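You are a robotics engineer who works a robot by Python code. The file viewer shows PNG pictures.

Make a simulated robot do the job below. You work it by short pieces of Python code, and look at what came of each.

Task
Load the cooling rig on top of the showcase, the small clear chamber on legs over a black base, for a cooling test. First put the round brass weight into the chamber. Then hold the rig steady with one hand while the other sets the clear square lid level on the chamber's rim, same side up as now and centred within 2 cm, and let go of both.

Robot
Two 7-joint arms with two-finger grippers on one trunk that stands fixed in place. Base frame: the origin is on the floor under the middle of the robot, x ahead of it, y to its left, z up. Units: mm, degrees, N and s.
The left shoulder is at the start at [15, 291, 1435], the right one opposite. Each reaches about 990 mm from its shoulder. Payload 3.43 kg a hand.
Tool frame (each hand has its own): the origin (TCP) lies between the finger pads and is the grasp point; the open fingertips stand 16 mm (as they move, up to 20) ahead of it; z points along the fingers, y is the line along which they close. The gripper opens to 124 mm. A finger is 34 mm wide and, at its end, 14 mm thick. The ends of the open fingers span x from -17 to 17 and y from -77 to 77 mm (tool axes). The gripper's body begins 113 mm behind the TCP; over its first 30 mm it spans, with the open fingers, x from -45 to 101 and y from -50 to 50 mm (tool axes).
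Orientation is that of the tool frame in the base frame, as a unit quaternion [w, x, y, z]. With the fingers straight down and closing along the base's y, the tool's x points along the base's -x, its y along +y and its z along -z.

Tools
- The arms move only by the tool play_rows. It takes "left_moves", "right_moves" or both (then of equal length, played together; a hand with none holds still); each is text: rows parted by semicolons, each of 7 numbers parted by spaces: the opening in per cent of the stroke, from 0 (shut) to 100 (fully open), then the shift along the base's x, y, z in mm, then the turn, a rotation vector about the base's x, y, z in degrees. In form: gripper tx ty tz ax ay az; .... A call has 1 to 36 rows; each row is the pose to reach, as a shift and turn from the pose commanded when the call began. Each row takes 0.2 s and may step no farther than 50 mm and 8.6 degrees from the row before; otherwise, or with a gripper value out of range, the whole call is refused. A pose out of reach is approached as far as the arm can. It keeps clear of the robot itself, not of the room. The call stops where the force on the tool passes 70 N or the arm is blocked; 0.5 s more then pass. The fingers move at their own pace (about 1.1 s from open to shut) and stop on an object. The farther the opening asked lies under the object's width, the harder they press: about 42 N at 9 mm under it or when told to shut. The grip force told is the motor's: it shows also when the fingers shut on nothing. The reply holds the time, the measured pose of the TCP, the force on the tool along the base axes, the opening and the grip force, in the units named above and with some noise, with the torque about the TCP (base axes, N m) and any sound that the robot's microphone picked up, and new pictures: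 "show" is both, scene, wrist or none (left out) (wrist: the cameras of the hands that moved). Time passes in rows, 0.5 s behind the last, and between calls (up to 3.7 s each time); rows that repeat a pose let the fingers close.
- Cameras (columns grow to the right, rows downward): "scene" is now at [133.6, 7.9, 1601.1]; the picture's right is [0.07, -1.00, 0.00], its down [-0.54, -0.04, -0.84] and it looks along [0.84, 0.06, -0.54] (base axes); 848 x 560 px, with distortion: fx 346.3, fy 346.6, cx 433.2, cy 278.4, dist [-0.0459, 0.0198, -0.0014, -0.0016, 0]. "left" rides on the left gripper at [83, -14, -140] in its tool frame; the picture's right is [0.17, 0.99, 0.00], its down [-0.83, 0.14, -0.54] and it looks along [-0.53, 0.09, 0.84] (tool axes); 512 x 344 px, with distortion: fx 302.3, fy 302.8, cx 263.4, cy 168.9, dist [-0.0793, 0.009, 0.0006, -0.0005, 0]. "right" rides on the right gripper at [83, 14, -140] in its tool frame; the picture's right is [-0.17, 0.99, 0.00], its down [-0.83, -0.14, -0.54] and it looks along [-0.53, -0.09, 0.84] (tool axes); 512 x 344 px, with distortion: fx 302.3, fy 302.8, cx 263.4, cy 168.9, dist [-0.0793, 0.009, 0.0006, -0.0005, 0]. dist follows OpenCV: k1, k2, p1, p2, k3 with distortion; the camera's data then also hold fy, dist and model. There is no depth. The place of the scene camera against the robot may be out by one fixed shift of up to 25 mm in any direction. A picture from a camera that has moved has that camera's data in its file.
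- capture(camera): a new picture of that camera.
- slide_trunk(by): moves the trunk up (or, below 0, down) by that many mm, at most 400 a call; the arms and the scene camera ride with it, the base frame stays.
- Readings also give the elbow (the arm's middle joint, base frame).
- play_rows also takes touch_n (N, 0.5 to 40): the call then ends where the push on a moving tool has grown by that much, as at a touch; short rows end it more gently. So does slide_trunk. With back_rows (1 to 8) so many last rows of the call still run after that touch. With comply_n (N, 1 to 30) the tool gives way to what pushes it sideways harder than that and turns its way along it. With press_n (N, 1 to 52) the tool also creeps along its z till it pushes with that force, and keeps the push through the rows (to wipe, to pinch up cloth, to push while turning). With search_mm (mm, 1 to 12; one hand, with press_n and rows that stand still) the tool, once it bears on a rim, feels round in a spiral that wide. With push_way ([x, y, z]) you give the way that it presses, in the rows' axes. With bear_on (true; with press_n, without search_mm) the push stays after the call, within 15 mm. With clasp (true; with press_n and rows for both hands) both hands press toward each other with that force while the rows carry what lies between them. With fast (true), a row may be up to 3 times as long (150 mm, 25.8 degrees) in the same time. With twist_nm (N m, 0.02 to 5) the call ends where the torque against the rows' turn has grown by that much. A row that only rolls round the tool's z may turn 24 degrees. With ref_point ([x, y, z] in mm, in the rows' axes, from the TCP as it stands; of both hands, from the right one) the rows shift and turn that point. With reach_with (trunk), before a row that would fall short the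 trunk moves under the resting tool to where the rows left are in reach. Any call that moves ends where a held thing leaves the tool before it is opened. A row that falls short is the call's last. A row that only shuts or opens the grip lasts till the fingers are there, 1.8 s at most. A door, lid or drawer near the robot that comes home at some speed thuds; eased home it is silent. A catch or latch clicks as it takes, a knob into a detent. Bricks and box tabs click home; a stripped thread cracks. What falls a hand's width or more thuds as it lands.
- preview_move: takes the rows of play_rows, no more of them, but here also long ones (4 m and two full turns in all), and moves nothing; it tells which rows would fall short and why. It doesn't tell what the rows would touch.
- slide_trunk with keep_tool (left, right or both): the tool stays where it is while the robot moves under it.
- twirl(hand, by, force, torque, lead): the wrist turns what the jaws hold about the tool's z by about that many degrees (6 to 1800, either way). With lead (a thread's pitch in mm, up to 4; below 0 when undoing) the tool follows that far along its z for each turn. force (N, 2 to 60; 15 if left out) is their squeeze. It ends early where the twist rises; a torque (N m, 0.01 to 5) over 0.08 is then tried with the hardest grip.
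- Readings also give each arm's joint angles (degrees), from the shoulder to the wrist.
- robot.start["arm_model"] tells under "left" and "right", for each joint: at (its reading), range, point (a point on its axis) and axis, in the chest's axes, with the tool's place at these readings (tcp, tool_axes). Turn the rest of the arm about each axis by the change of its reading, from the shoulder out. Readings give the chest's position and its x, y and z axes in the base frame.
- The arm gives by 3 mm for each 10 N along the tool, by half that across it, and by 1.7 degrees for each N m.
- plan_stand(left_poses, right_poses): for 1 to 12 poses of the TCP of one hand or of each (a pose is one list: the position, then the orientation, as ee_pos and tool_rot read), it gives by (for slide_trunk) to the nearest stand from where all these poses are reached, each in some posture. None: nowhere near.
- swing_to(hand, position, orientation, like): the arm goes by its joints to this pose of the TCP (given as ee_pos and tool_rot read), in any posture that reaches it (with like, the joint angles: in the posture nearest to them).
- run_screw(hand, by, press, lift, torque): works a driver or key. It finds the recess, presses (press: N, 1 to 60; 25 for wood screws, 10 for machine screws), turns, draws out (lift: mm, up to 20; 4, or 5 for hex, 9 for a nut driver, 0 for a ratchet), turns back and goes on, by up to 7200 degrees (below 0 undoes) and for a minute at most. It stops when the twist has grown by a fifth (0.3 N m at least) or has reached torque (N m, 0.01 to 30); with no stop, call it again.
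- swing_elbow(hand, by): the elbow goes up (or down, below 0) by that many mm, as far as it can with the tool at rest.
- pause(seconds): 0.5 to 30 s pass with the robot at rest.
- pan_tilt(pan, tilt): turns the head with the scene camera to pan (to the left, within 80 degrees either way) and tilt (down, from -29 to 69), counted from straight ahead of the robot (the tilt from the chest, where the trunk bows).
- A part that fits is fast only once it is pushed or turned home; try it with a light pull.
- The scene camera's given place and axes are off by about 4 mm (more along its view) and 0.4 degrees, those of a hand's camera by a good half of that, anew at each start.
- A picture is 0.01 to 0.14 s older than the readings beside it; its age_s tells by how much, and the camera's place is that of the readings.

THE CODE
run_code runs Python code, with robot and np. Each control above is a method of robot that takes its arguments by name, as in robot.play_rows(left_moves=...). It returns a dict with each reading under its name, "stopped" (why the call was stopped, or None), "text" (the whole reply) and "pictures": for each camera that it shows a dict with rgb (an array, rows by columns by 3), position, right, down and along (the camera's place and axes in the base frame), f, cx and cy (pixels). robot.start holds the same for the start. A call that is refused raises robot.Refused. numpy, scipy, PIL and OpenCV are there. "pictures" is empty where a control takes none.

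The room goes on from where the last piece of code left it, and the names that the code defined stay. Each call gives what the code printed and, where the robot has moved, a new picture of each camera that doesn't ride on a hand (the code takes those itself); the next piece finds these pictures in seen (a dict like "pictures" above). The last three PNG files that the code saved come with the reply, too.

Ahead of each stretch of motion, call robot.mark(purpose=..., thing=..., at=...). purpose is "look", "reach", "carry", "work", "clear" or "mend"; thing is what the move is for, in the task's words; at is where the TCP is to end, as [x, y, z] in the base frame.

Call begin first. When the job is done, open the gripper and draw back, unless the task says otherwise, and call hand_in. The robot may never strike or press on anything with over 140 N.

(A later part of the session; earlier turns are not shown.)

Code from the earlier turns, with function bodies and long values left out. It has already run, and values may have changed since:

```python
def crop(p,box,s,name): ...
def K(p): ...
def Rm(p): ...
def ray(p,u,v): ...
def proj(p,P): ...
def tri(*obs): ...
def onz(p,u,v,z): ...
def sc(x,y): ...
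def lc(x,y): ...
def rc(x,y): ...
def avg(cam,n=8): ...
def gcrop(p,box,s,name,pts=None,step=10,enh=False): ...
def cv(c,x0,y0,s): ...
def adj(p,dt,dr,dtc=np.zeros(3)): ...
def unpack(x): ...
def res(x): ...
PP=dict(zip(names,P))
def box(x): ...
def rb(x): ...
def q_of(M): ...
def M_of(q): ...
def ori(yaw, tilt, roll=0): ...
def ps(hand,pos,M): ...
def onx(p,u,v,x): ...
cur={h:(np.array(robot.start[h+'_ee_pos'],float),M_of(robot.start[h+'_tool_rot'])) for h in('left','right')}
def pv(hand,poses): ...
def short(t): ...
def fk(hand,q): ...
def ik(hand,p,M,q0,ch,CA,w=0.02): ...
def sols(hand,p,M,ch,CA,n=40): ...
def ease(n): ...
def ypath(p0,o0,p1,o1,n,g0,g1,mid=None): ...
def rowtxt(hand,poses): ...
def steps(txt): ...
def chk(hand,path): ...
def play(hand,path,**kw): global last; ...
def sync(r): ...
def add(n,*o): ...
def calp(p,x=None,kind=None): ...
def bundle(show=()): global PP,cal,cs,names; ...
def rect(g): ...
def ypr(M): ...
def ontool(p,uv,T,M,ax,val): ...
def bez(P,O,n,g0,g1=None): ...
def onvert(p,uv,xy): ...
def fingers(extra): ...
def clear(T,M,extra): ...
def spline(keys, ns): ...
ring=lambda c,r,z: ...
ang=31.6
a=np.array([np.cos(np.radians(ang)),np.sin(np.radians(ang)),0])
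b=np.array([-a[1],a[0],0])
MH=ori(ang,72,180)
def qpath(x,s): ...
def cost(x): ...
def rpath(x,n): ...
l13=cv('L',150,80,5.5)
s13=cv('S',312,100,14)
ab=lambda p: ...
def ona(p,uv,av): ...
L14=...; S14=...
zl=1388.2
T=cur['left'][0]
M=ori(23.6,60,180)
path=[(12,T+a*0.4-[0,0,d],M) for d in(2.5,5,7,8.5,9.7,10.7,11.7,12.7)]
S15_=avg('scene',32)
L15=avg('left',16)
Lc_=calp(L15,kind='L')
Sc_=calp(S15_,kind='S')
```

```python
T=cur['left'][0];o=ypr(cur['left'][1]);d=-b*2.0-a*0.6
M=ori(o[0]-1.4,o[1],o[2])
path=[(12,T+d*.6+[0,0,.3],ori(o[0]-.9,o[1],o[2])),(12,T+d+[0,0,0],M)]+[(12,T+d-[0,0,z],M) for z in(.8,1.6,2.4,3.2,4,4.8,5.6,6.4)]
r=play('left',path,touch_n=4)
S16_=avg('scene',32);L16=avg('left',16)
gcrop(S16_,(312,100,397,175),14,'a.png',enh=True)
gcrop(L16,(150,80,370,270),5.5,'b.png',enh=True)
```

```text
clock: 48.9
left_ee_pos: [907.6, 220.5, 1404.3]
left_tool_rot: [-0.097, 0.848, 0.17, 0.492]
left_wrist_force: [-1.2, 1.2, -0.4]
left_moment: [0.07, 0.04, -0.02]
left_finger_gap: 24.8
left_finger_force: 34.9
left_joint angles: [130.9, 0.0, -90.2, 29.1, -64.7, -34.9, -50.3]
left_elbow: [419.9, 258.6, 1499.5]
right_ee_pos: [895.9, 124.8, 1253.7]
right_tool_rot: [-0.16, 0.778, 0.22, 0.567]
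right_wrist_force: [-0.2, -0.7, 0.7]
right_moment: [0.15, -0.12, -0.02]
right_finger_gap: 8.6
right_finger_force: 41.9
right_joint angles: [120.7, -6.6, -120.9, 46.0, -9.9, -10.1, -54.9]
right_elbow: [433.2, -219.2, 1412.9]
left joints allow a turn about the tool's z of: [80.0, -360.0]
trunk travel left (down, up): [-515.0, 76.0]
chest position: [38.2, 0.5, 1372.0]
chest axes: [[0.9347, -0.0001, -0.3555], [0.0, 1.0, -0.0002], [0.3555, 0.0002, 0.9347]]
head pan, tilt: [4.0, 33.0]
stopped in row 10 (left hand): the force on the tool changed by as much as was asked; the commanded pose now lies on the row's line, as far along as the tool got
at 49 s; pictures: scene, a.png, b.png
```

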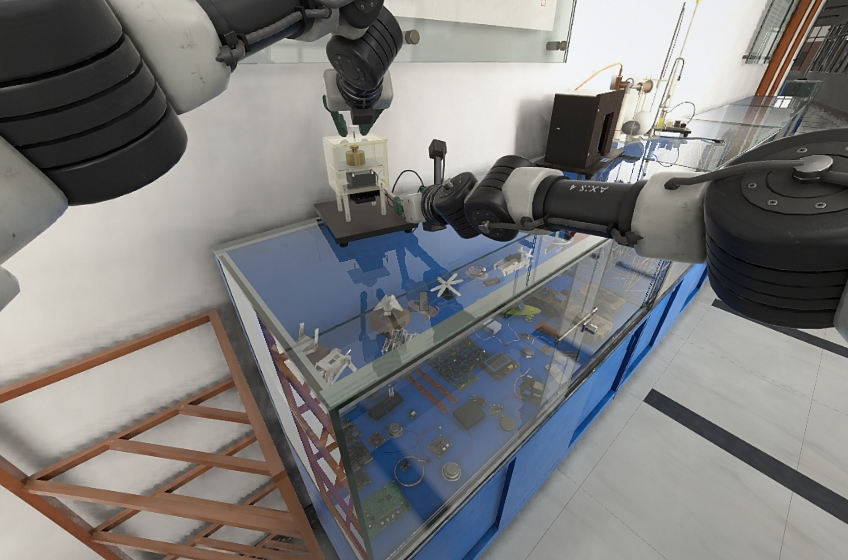

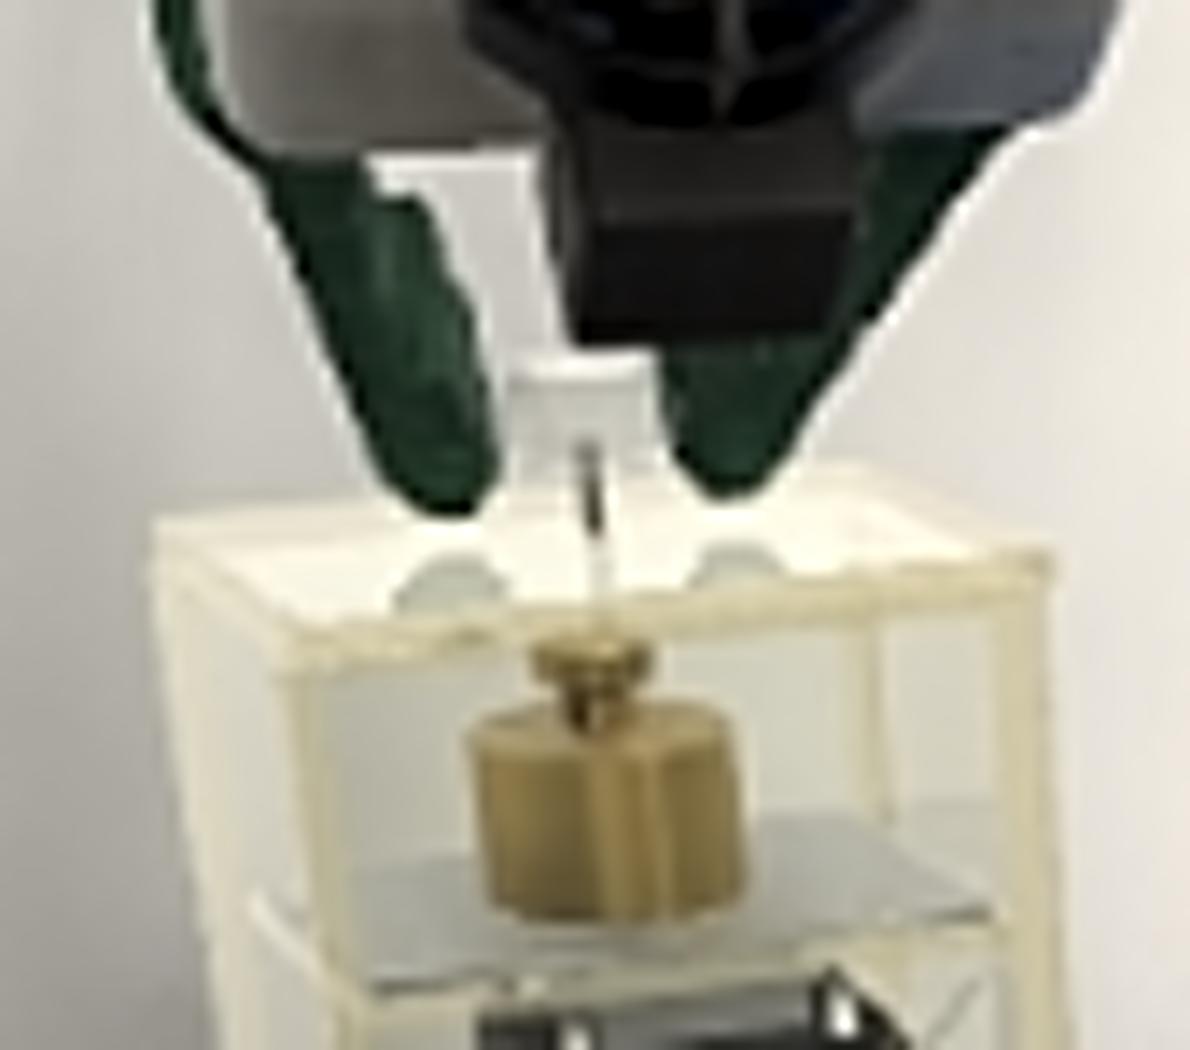

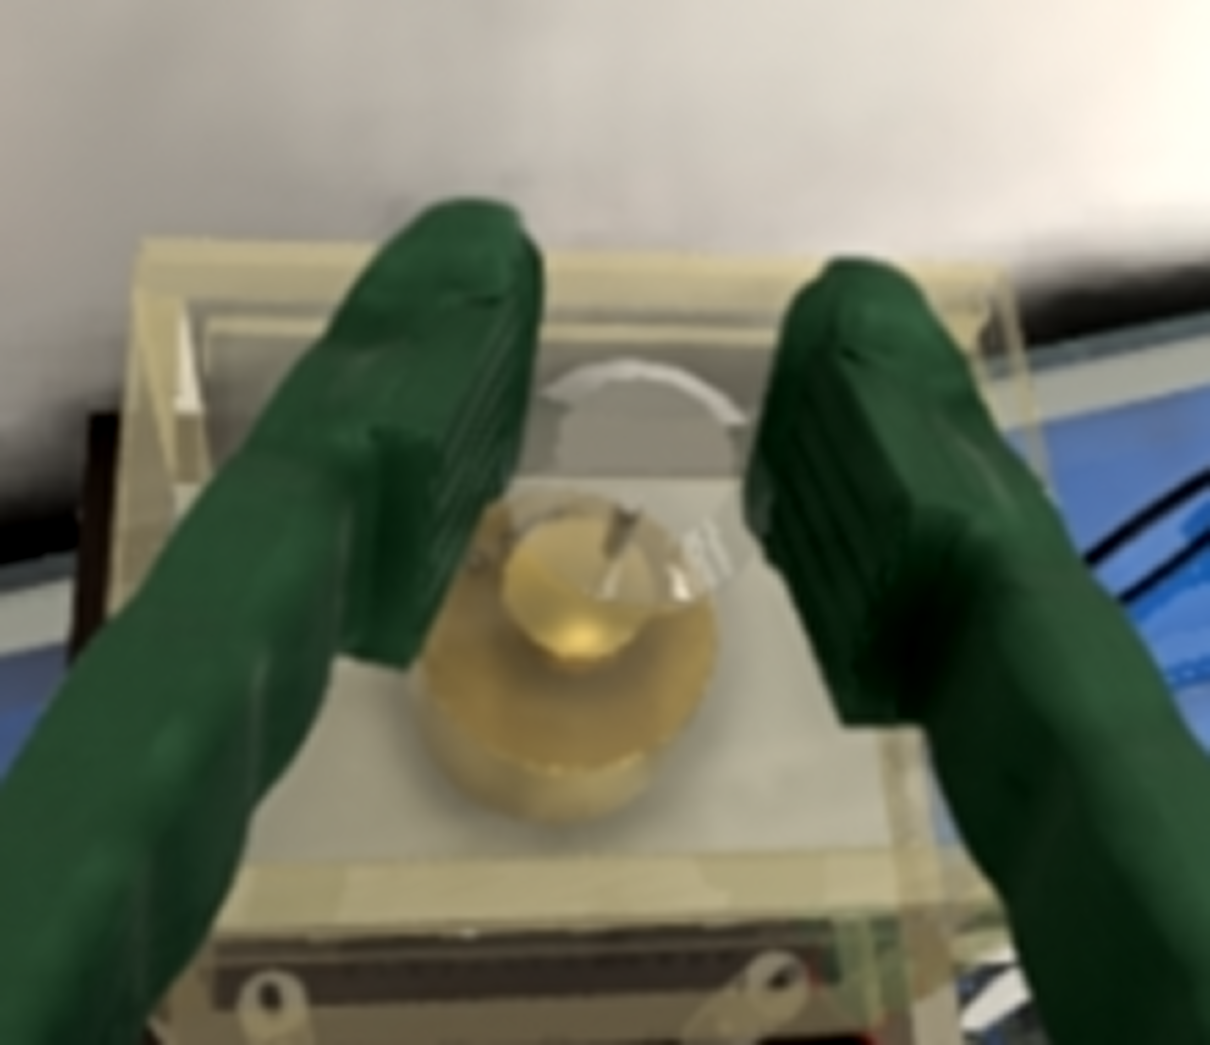

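```python
Lc_=calp(L16,kind='L');Sc_=calp(S16_,kind='S')
print('rim S',[ona(Sc_,s13(*q)[1:],av) for q,av in[((143,563),40),((1045,586),-40),((280,666),-40)]])
print('lid S',[ona(Sc_,s13(*q)[1:],av) for q,av in[((150,523),38),((865,460),38),((1057,549),-41),((283,636),-41),((597,535),-1.5)]])
print('lid L',[ab(onz(Lc_,*l13(*q)[1:],1380.8)) for q in[(140,237),(1005,269),(260,925),(980,912)]])
print('step',[ab(onz(Lc_,*l13(*q)[1:],1376.4)) for q in[(203,317),(780,327),(270,866),(900,848)]])
print('rim L',[ab(onz(Lc_,*l13(*q)[1:],1376.2)) for q in[(182,297),(560,308),(780,314),(250,930),(800,918)]])
gcrop(S16_,(312,115,397,175),14,'a.png')
```

```text
rim S [array([  40. ,   53.4, 1375.7]), array([ -40. ,  -52.5, 1376.3]), array([ -40. ,   53.3, 1376.2])]
lid S [array([  38. ,   51.9, 1381.3]), array([  38. ,  -54.4, 1380.9]), array([ -41. ,  -54.2, 1381.2]), array([ -41. ,   52.6, 1380.1]), array([  -1.5,   -1.2, 1381.3])]
lid L [array([  38.9,   51.9, 1380.8]), array([  37.3,  -52.7, 1380.8]), array([ -40.2,   36.3, 1380.8]), array([ -41.9,  -35.6, 1380.8])]
step [array([  30.9,   44.7, 1376.4]), array([  30.8,  -23.9, 1376.4]), array([ -33.4,   35.6, 1376.4]), array([ -33.7,  -29.6, 1376.4])]
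rim L [array([  33.7,   47.3, 1376.2]), array([  33.1,    3. , 1376.2]), array([  32.9,  -24.2, 1376.2]), array([ -39.6,   37.5, 1376.2]), array([ -40.6,  -17.8, 1376.2])]
at 49 s; pictures: a.png
```

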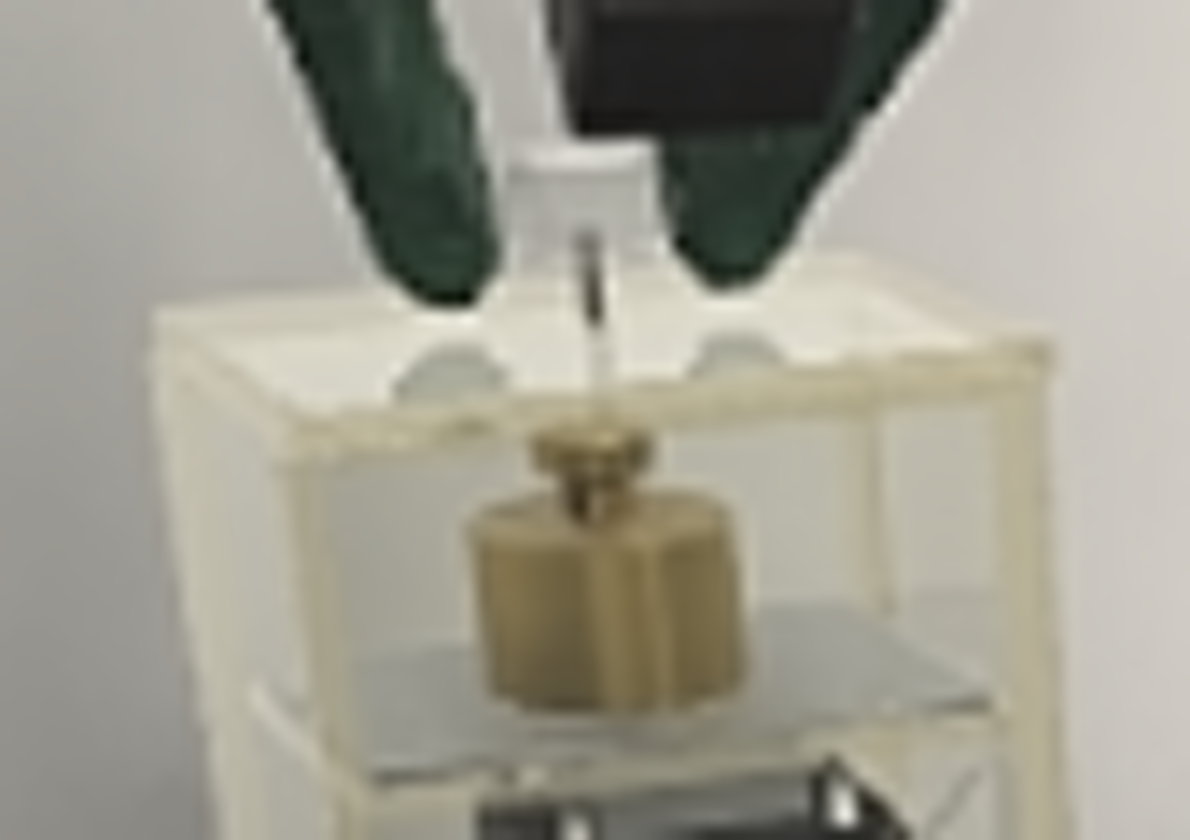

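```python
T=cur['left'][0];o=ypr(cur['left'][1]);M=ori(*o)
E=np.array([790,225,1470.])
path=[(30,T,M),(42,T+[0,0,.5],M),(48,T+[0,0,3],M)]+bez([T+[0,0,3],T+[-12,-3,50],E],[o,(16,60,180),(5,60,180)],8,50,100)
t=robot.preview_move(left_moves=rowtxt('left',path))['text'];print(t)
if t.startswith('every'):
    robot.mark(purpose='clear',thing='clear square lid',at=E.tolist())
    r=play('left',path)
    S17=avg('scene',24);L17=avg('left',16)
    gcrop(S17,(312,100,397,175),14,'a.png')
    gcrop(L17,(0,0,512,344),2.5,'b.png')
```

```text
every row is in reach
clock: 52.0
left_ee_pos: [789.6, 224.8, 1472.1]
left_tool_rot: [-0.024, 0.864, 0.039, 0.502]
left_wrist_force: [-0.1, -0.6, 0.2]
left_moment: [-0.03, 0.01, 0.01]
left_finger_gap: 123.6
left_finger_force: 0.0
left_joint angles: [142.3, 24.5, -90.0, 78.0, -76.0, -25.5, -36.1]
left_elbow: [365.2, 420.9, 1557.6]
right_ee_pos: [895.9, 124.8, 1253.7]
right_tool_rot: [-0.16, 0.778, 0.22, 0.567]
right_wrist_force: [-0.9, -1.6, 0.7]
right_moment: [-0.09, 0.19, -0.05]
right_finger_gap: 8.6
right_finger_force: 42.4
right_joint angles: [120.5, -6.7, -120.9, 45.8, -9.8, -10.0, -55.0]
right_elbow: [433.2, -219.2, 1412.9]
left joints allow a turn about the tool's z of: [160.0, -210.0]
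trunk travel left (down, up): [-515.0, 76.0]
chest position: [38.1, 0.1, 1372.4]
chest axes: [[0.935, 0.0001, -0.3547], [-0.0001, 1.0, 0.0002], [0.3547, -0.0002, 0.935]]
head pan, tilt: [4.0, 33.0]
at 52 s; pictures: scene, a.png, b.png
```

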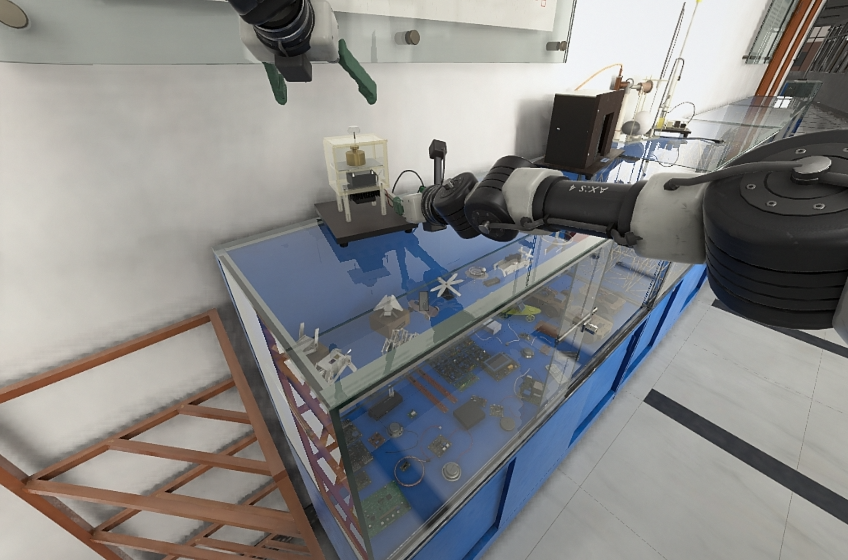

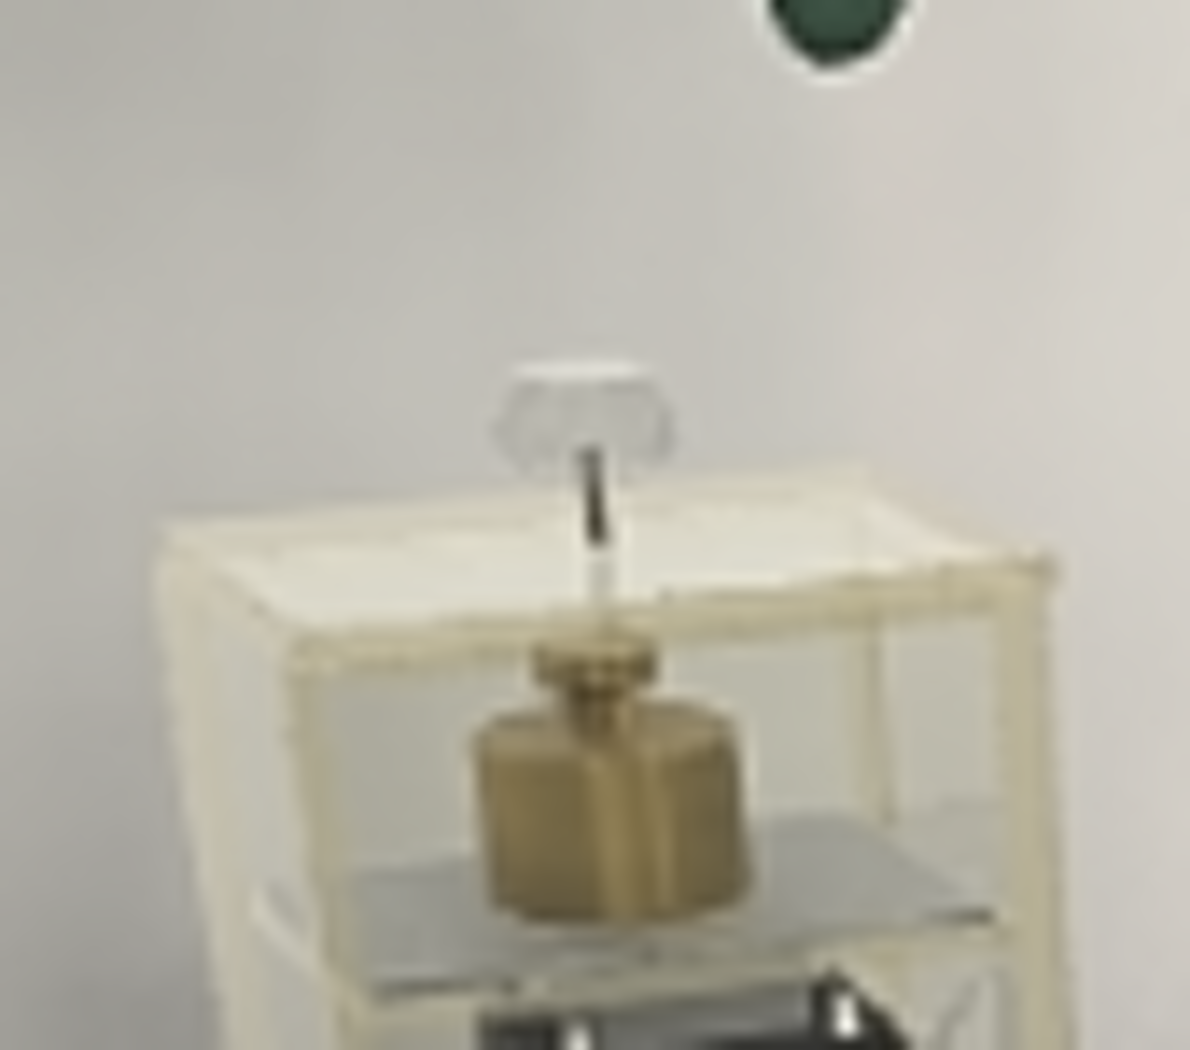

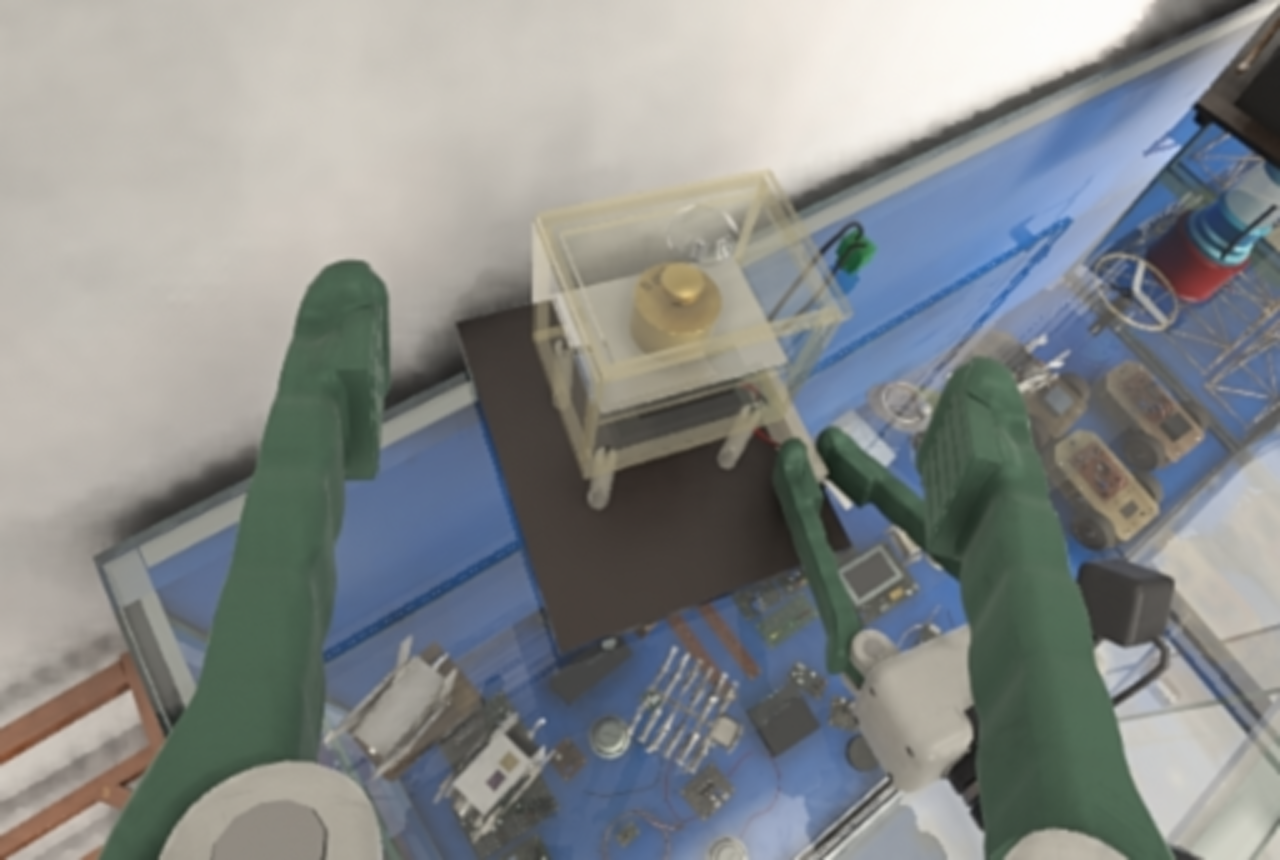

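```python
T=cur['right'][0];E=T-a*150-b*20+[0,0,60]
back=bez([T,T-a*70+[0,0,12],E],[(ang,72,180),(ang+6,72,180)],9,22)
back=[(g,p,M) for g,(_,p,M) in zip([22,22,22,26,42,60,78,92,100],back)]
path=[(16,T,MH),(22,T,MH),(22,T-a*1+[0,0,.3],MH)]+back
t=robot.preview_move(right_moves=rowtxt('right',path))['text'];print(t)
if t.startswith('every'):
    robot.mark(purpose='clear',thing='cooling rig',at=E.tolist())
    r=play('right',path)
    S18=avg('scene',24);L18=avg('left',16);R18=avg('right',16)
    ref=np.array([PP[n] for n in['cFL','cFR','cBR','cBL','bFL','bFR','bBL']])
    gcrop(S18,(300,110,440,250),8,'a.png',proj(calp(S18,kind='S'),ref))
    gcrop(L18,(170,50,370,270),5,'b.png',proj(calp(L18,kind='L'),ref))
    gcrop(R18,(0,0,512,344),2,'c.png')
```

```text
every row is in reach
clock: 55.5
left_ee_pos: [790.3, 223.9, 1471.9]
left_tool_rot: [-0.024, 0.865, 0.038, 0.499]
left_wrist_force: [1.2, 0.8, 0.8]
left_moment: [0.01, -0.01, 0.03]
left_finger_gap: 123.6
left_finger_force: 0.1
left_joint angles: [141.9, 24.5, -90.0, 77.9, -75.9, -25.5, -36.1]
left_elbow: [367.0, 419.3, 1556.3]
right_ee_pos: [779.3, 28.9, 1313.0]
right_tool_rot: [-0.188, 0.766, 0.258, 0.559]
right_wrist_force: [0.3, 0.4, 0.4]
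right_moment: [-0.01, -0.01, -0.01]
right_finger_gap: 124.2
right_finger_force: 0.1
right_joint angles: [135.1, 18.6, -120.3, 90.4, -9.0, -21.0, -55.8]
right_elbow: [400.4, -386.9, 1508.1]
right joints allow a turn about the tool's z of: [320.0, -130.0]
trunk travel left (down, up): [-515.0, 76.0]
chest position: [36.3, 1.4, 1374.4]
chest axes: [[0.9363, -0.0001, -0.3512], [0.0, 1.0, -0.0001], [0.3512, 0.0, 0.9363]]
head pan, tilt: [4.0, 33.0]
at 56 s; pictures: scene, a.png, b.png, c.png
```

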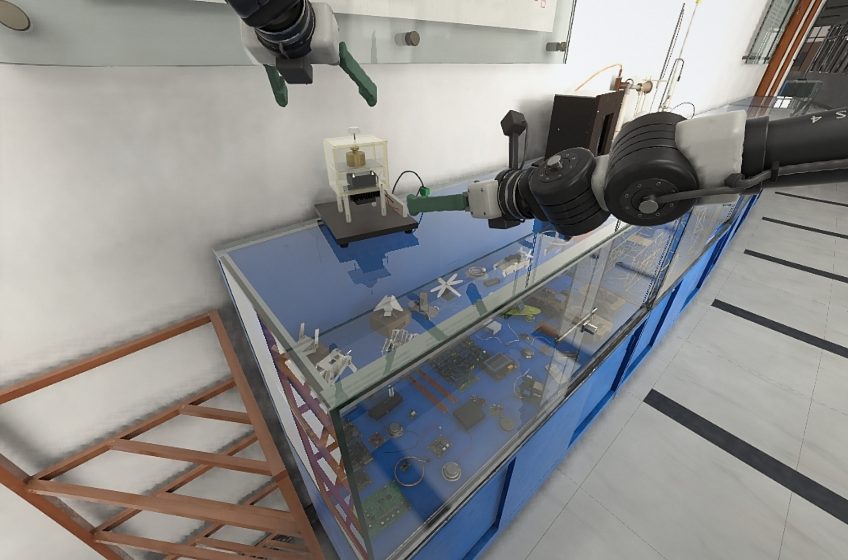

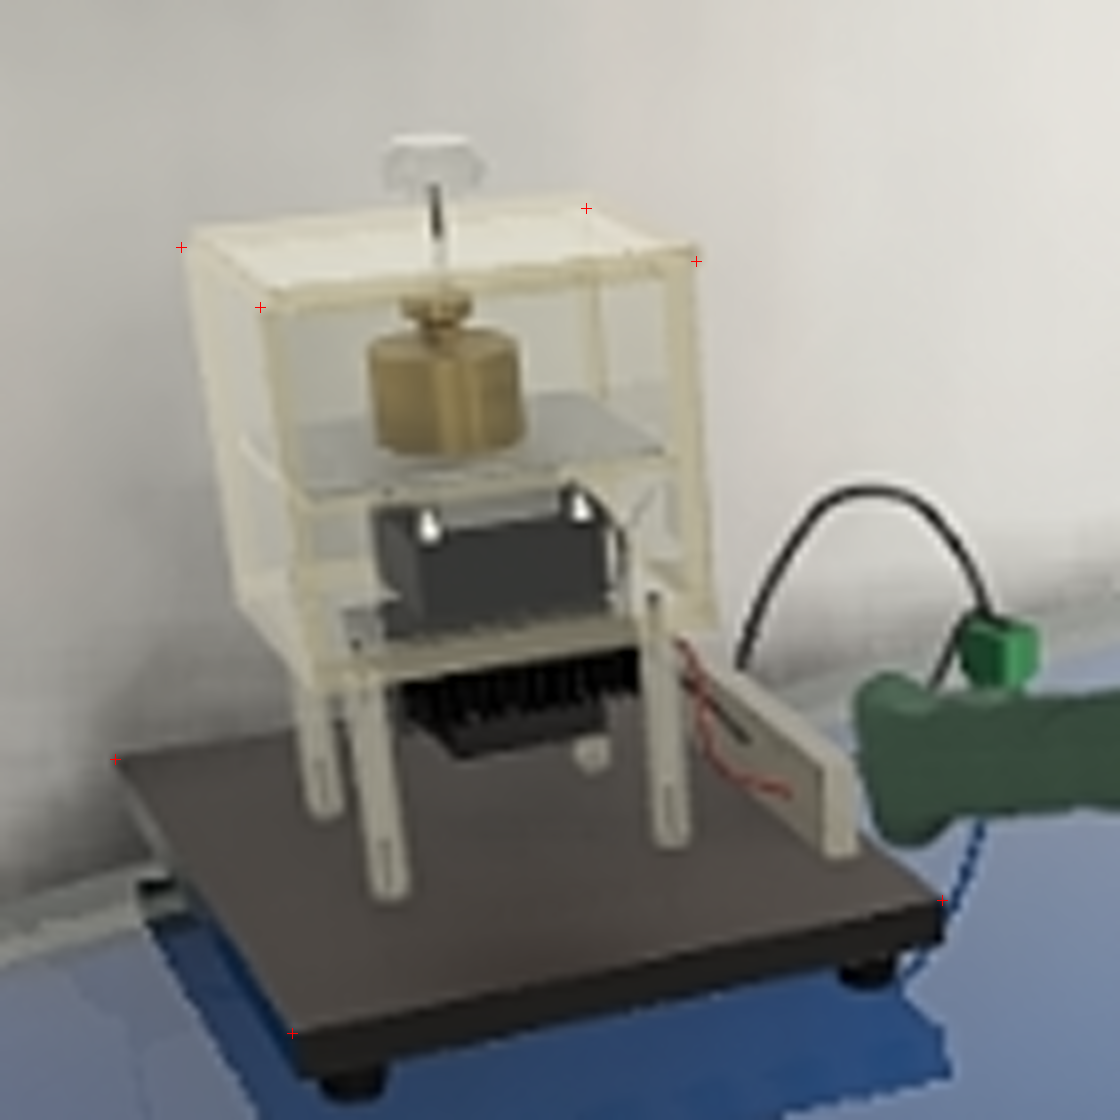

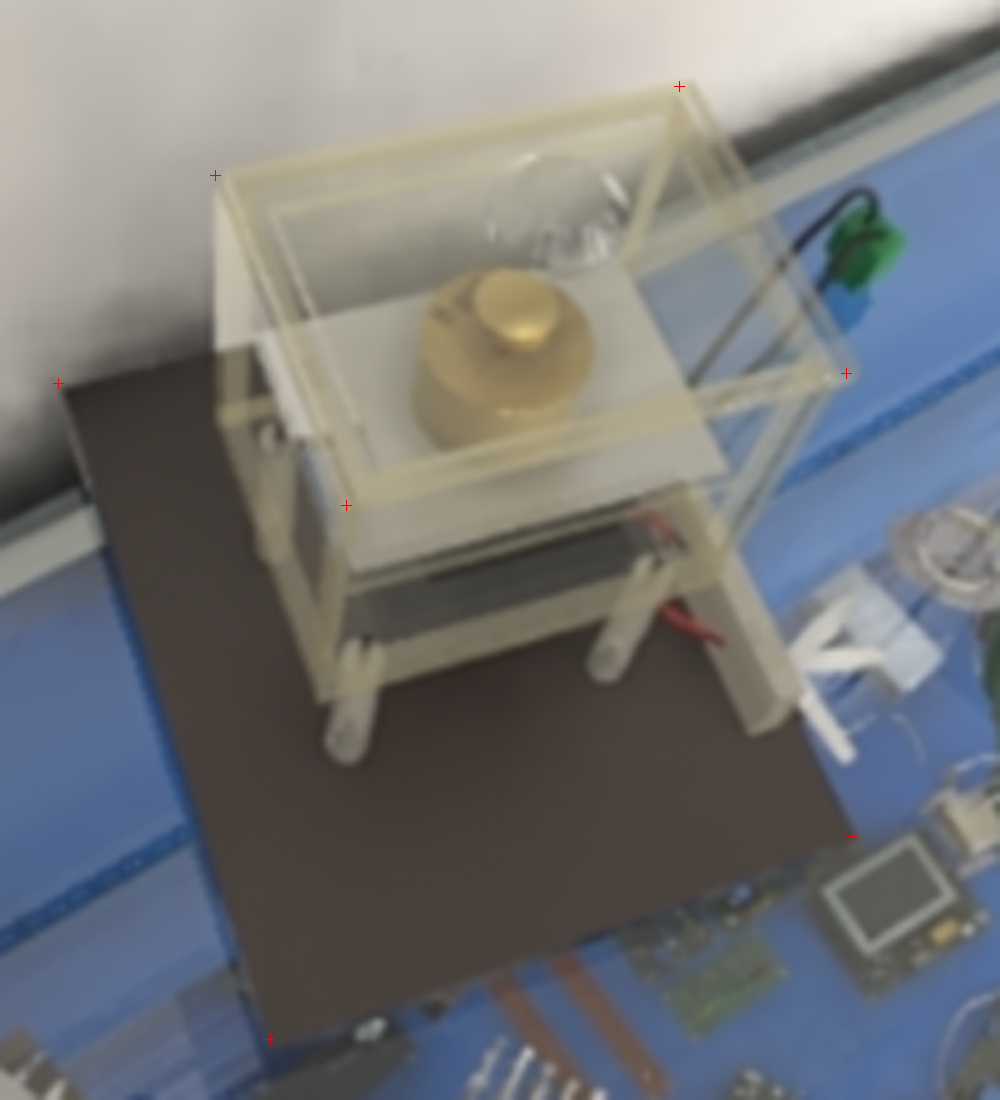

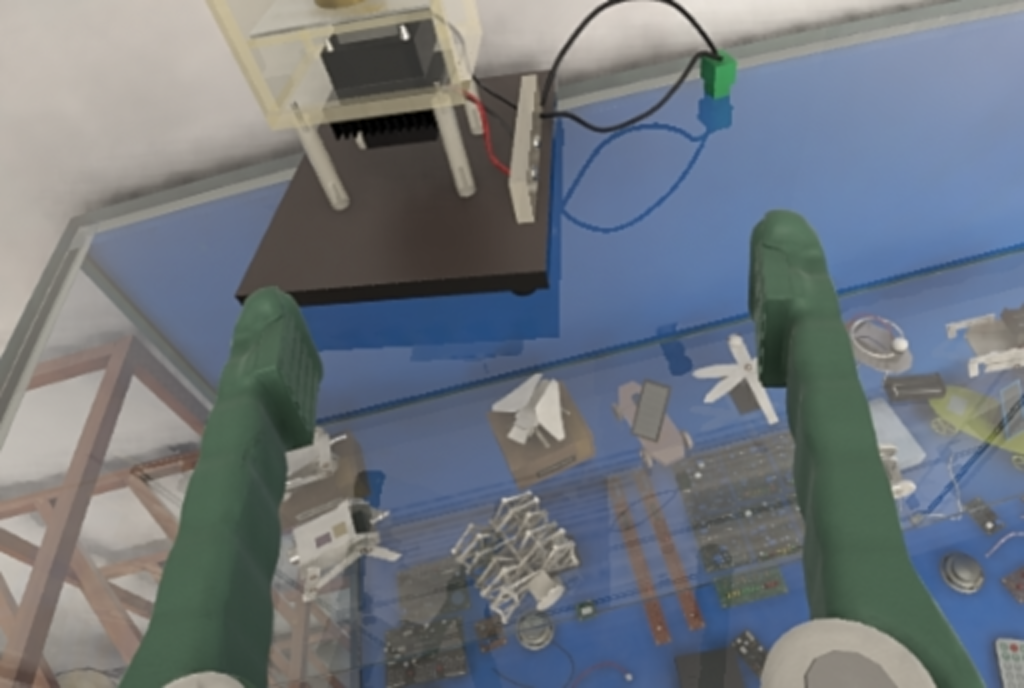

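Request:
hand_in()

```text
Handed in.
```

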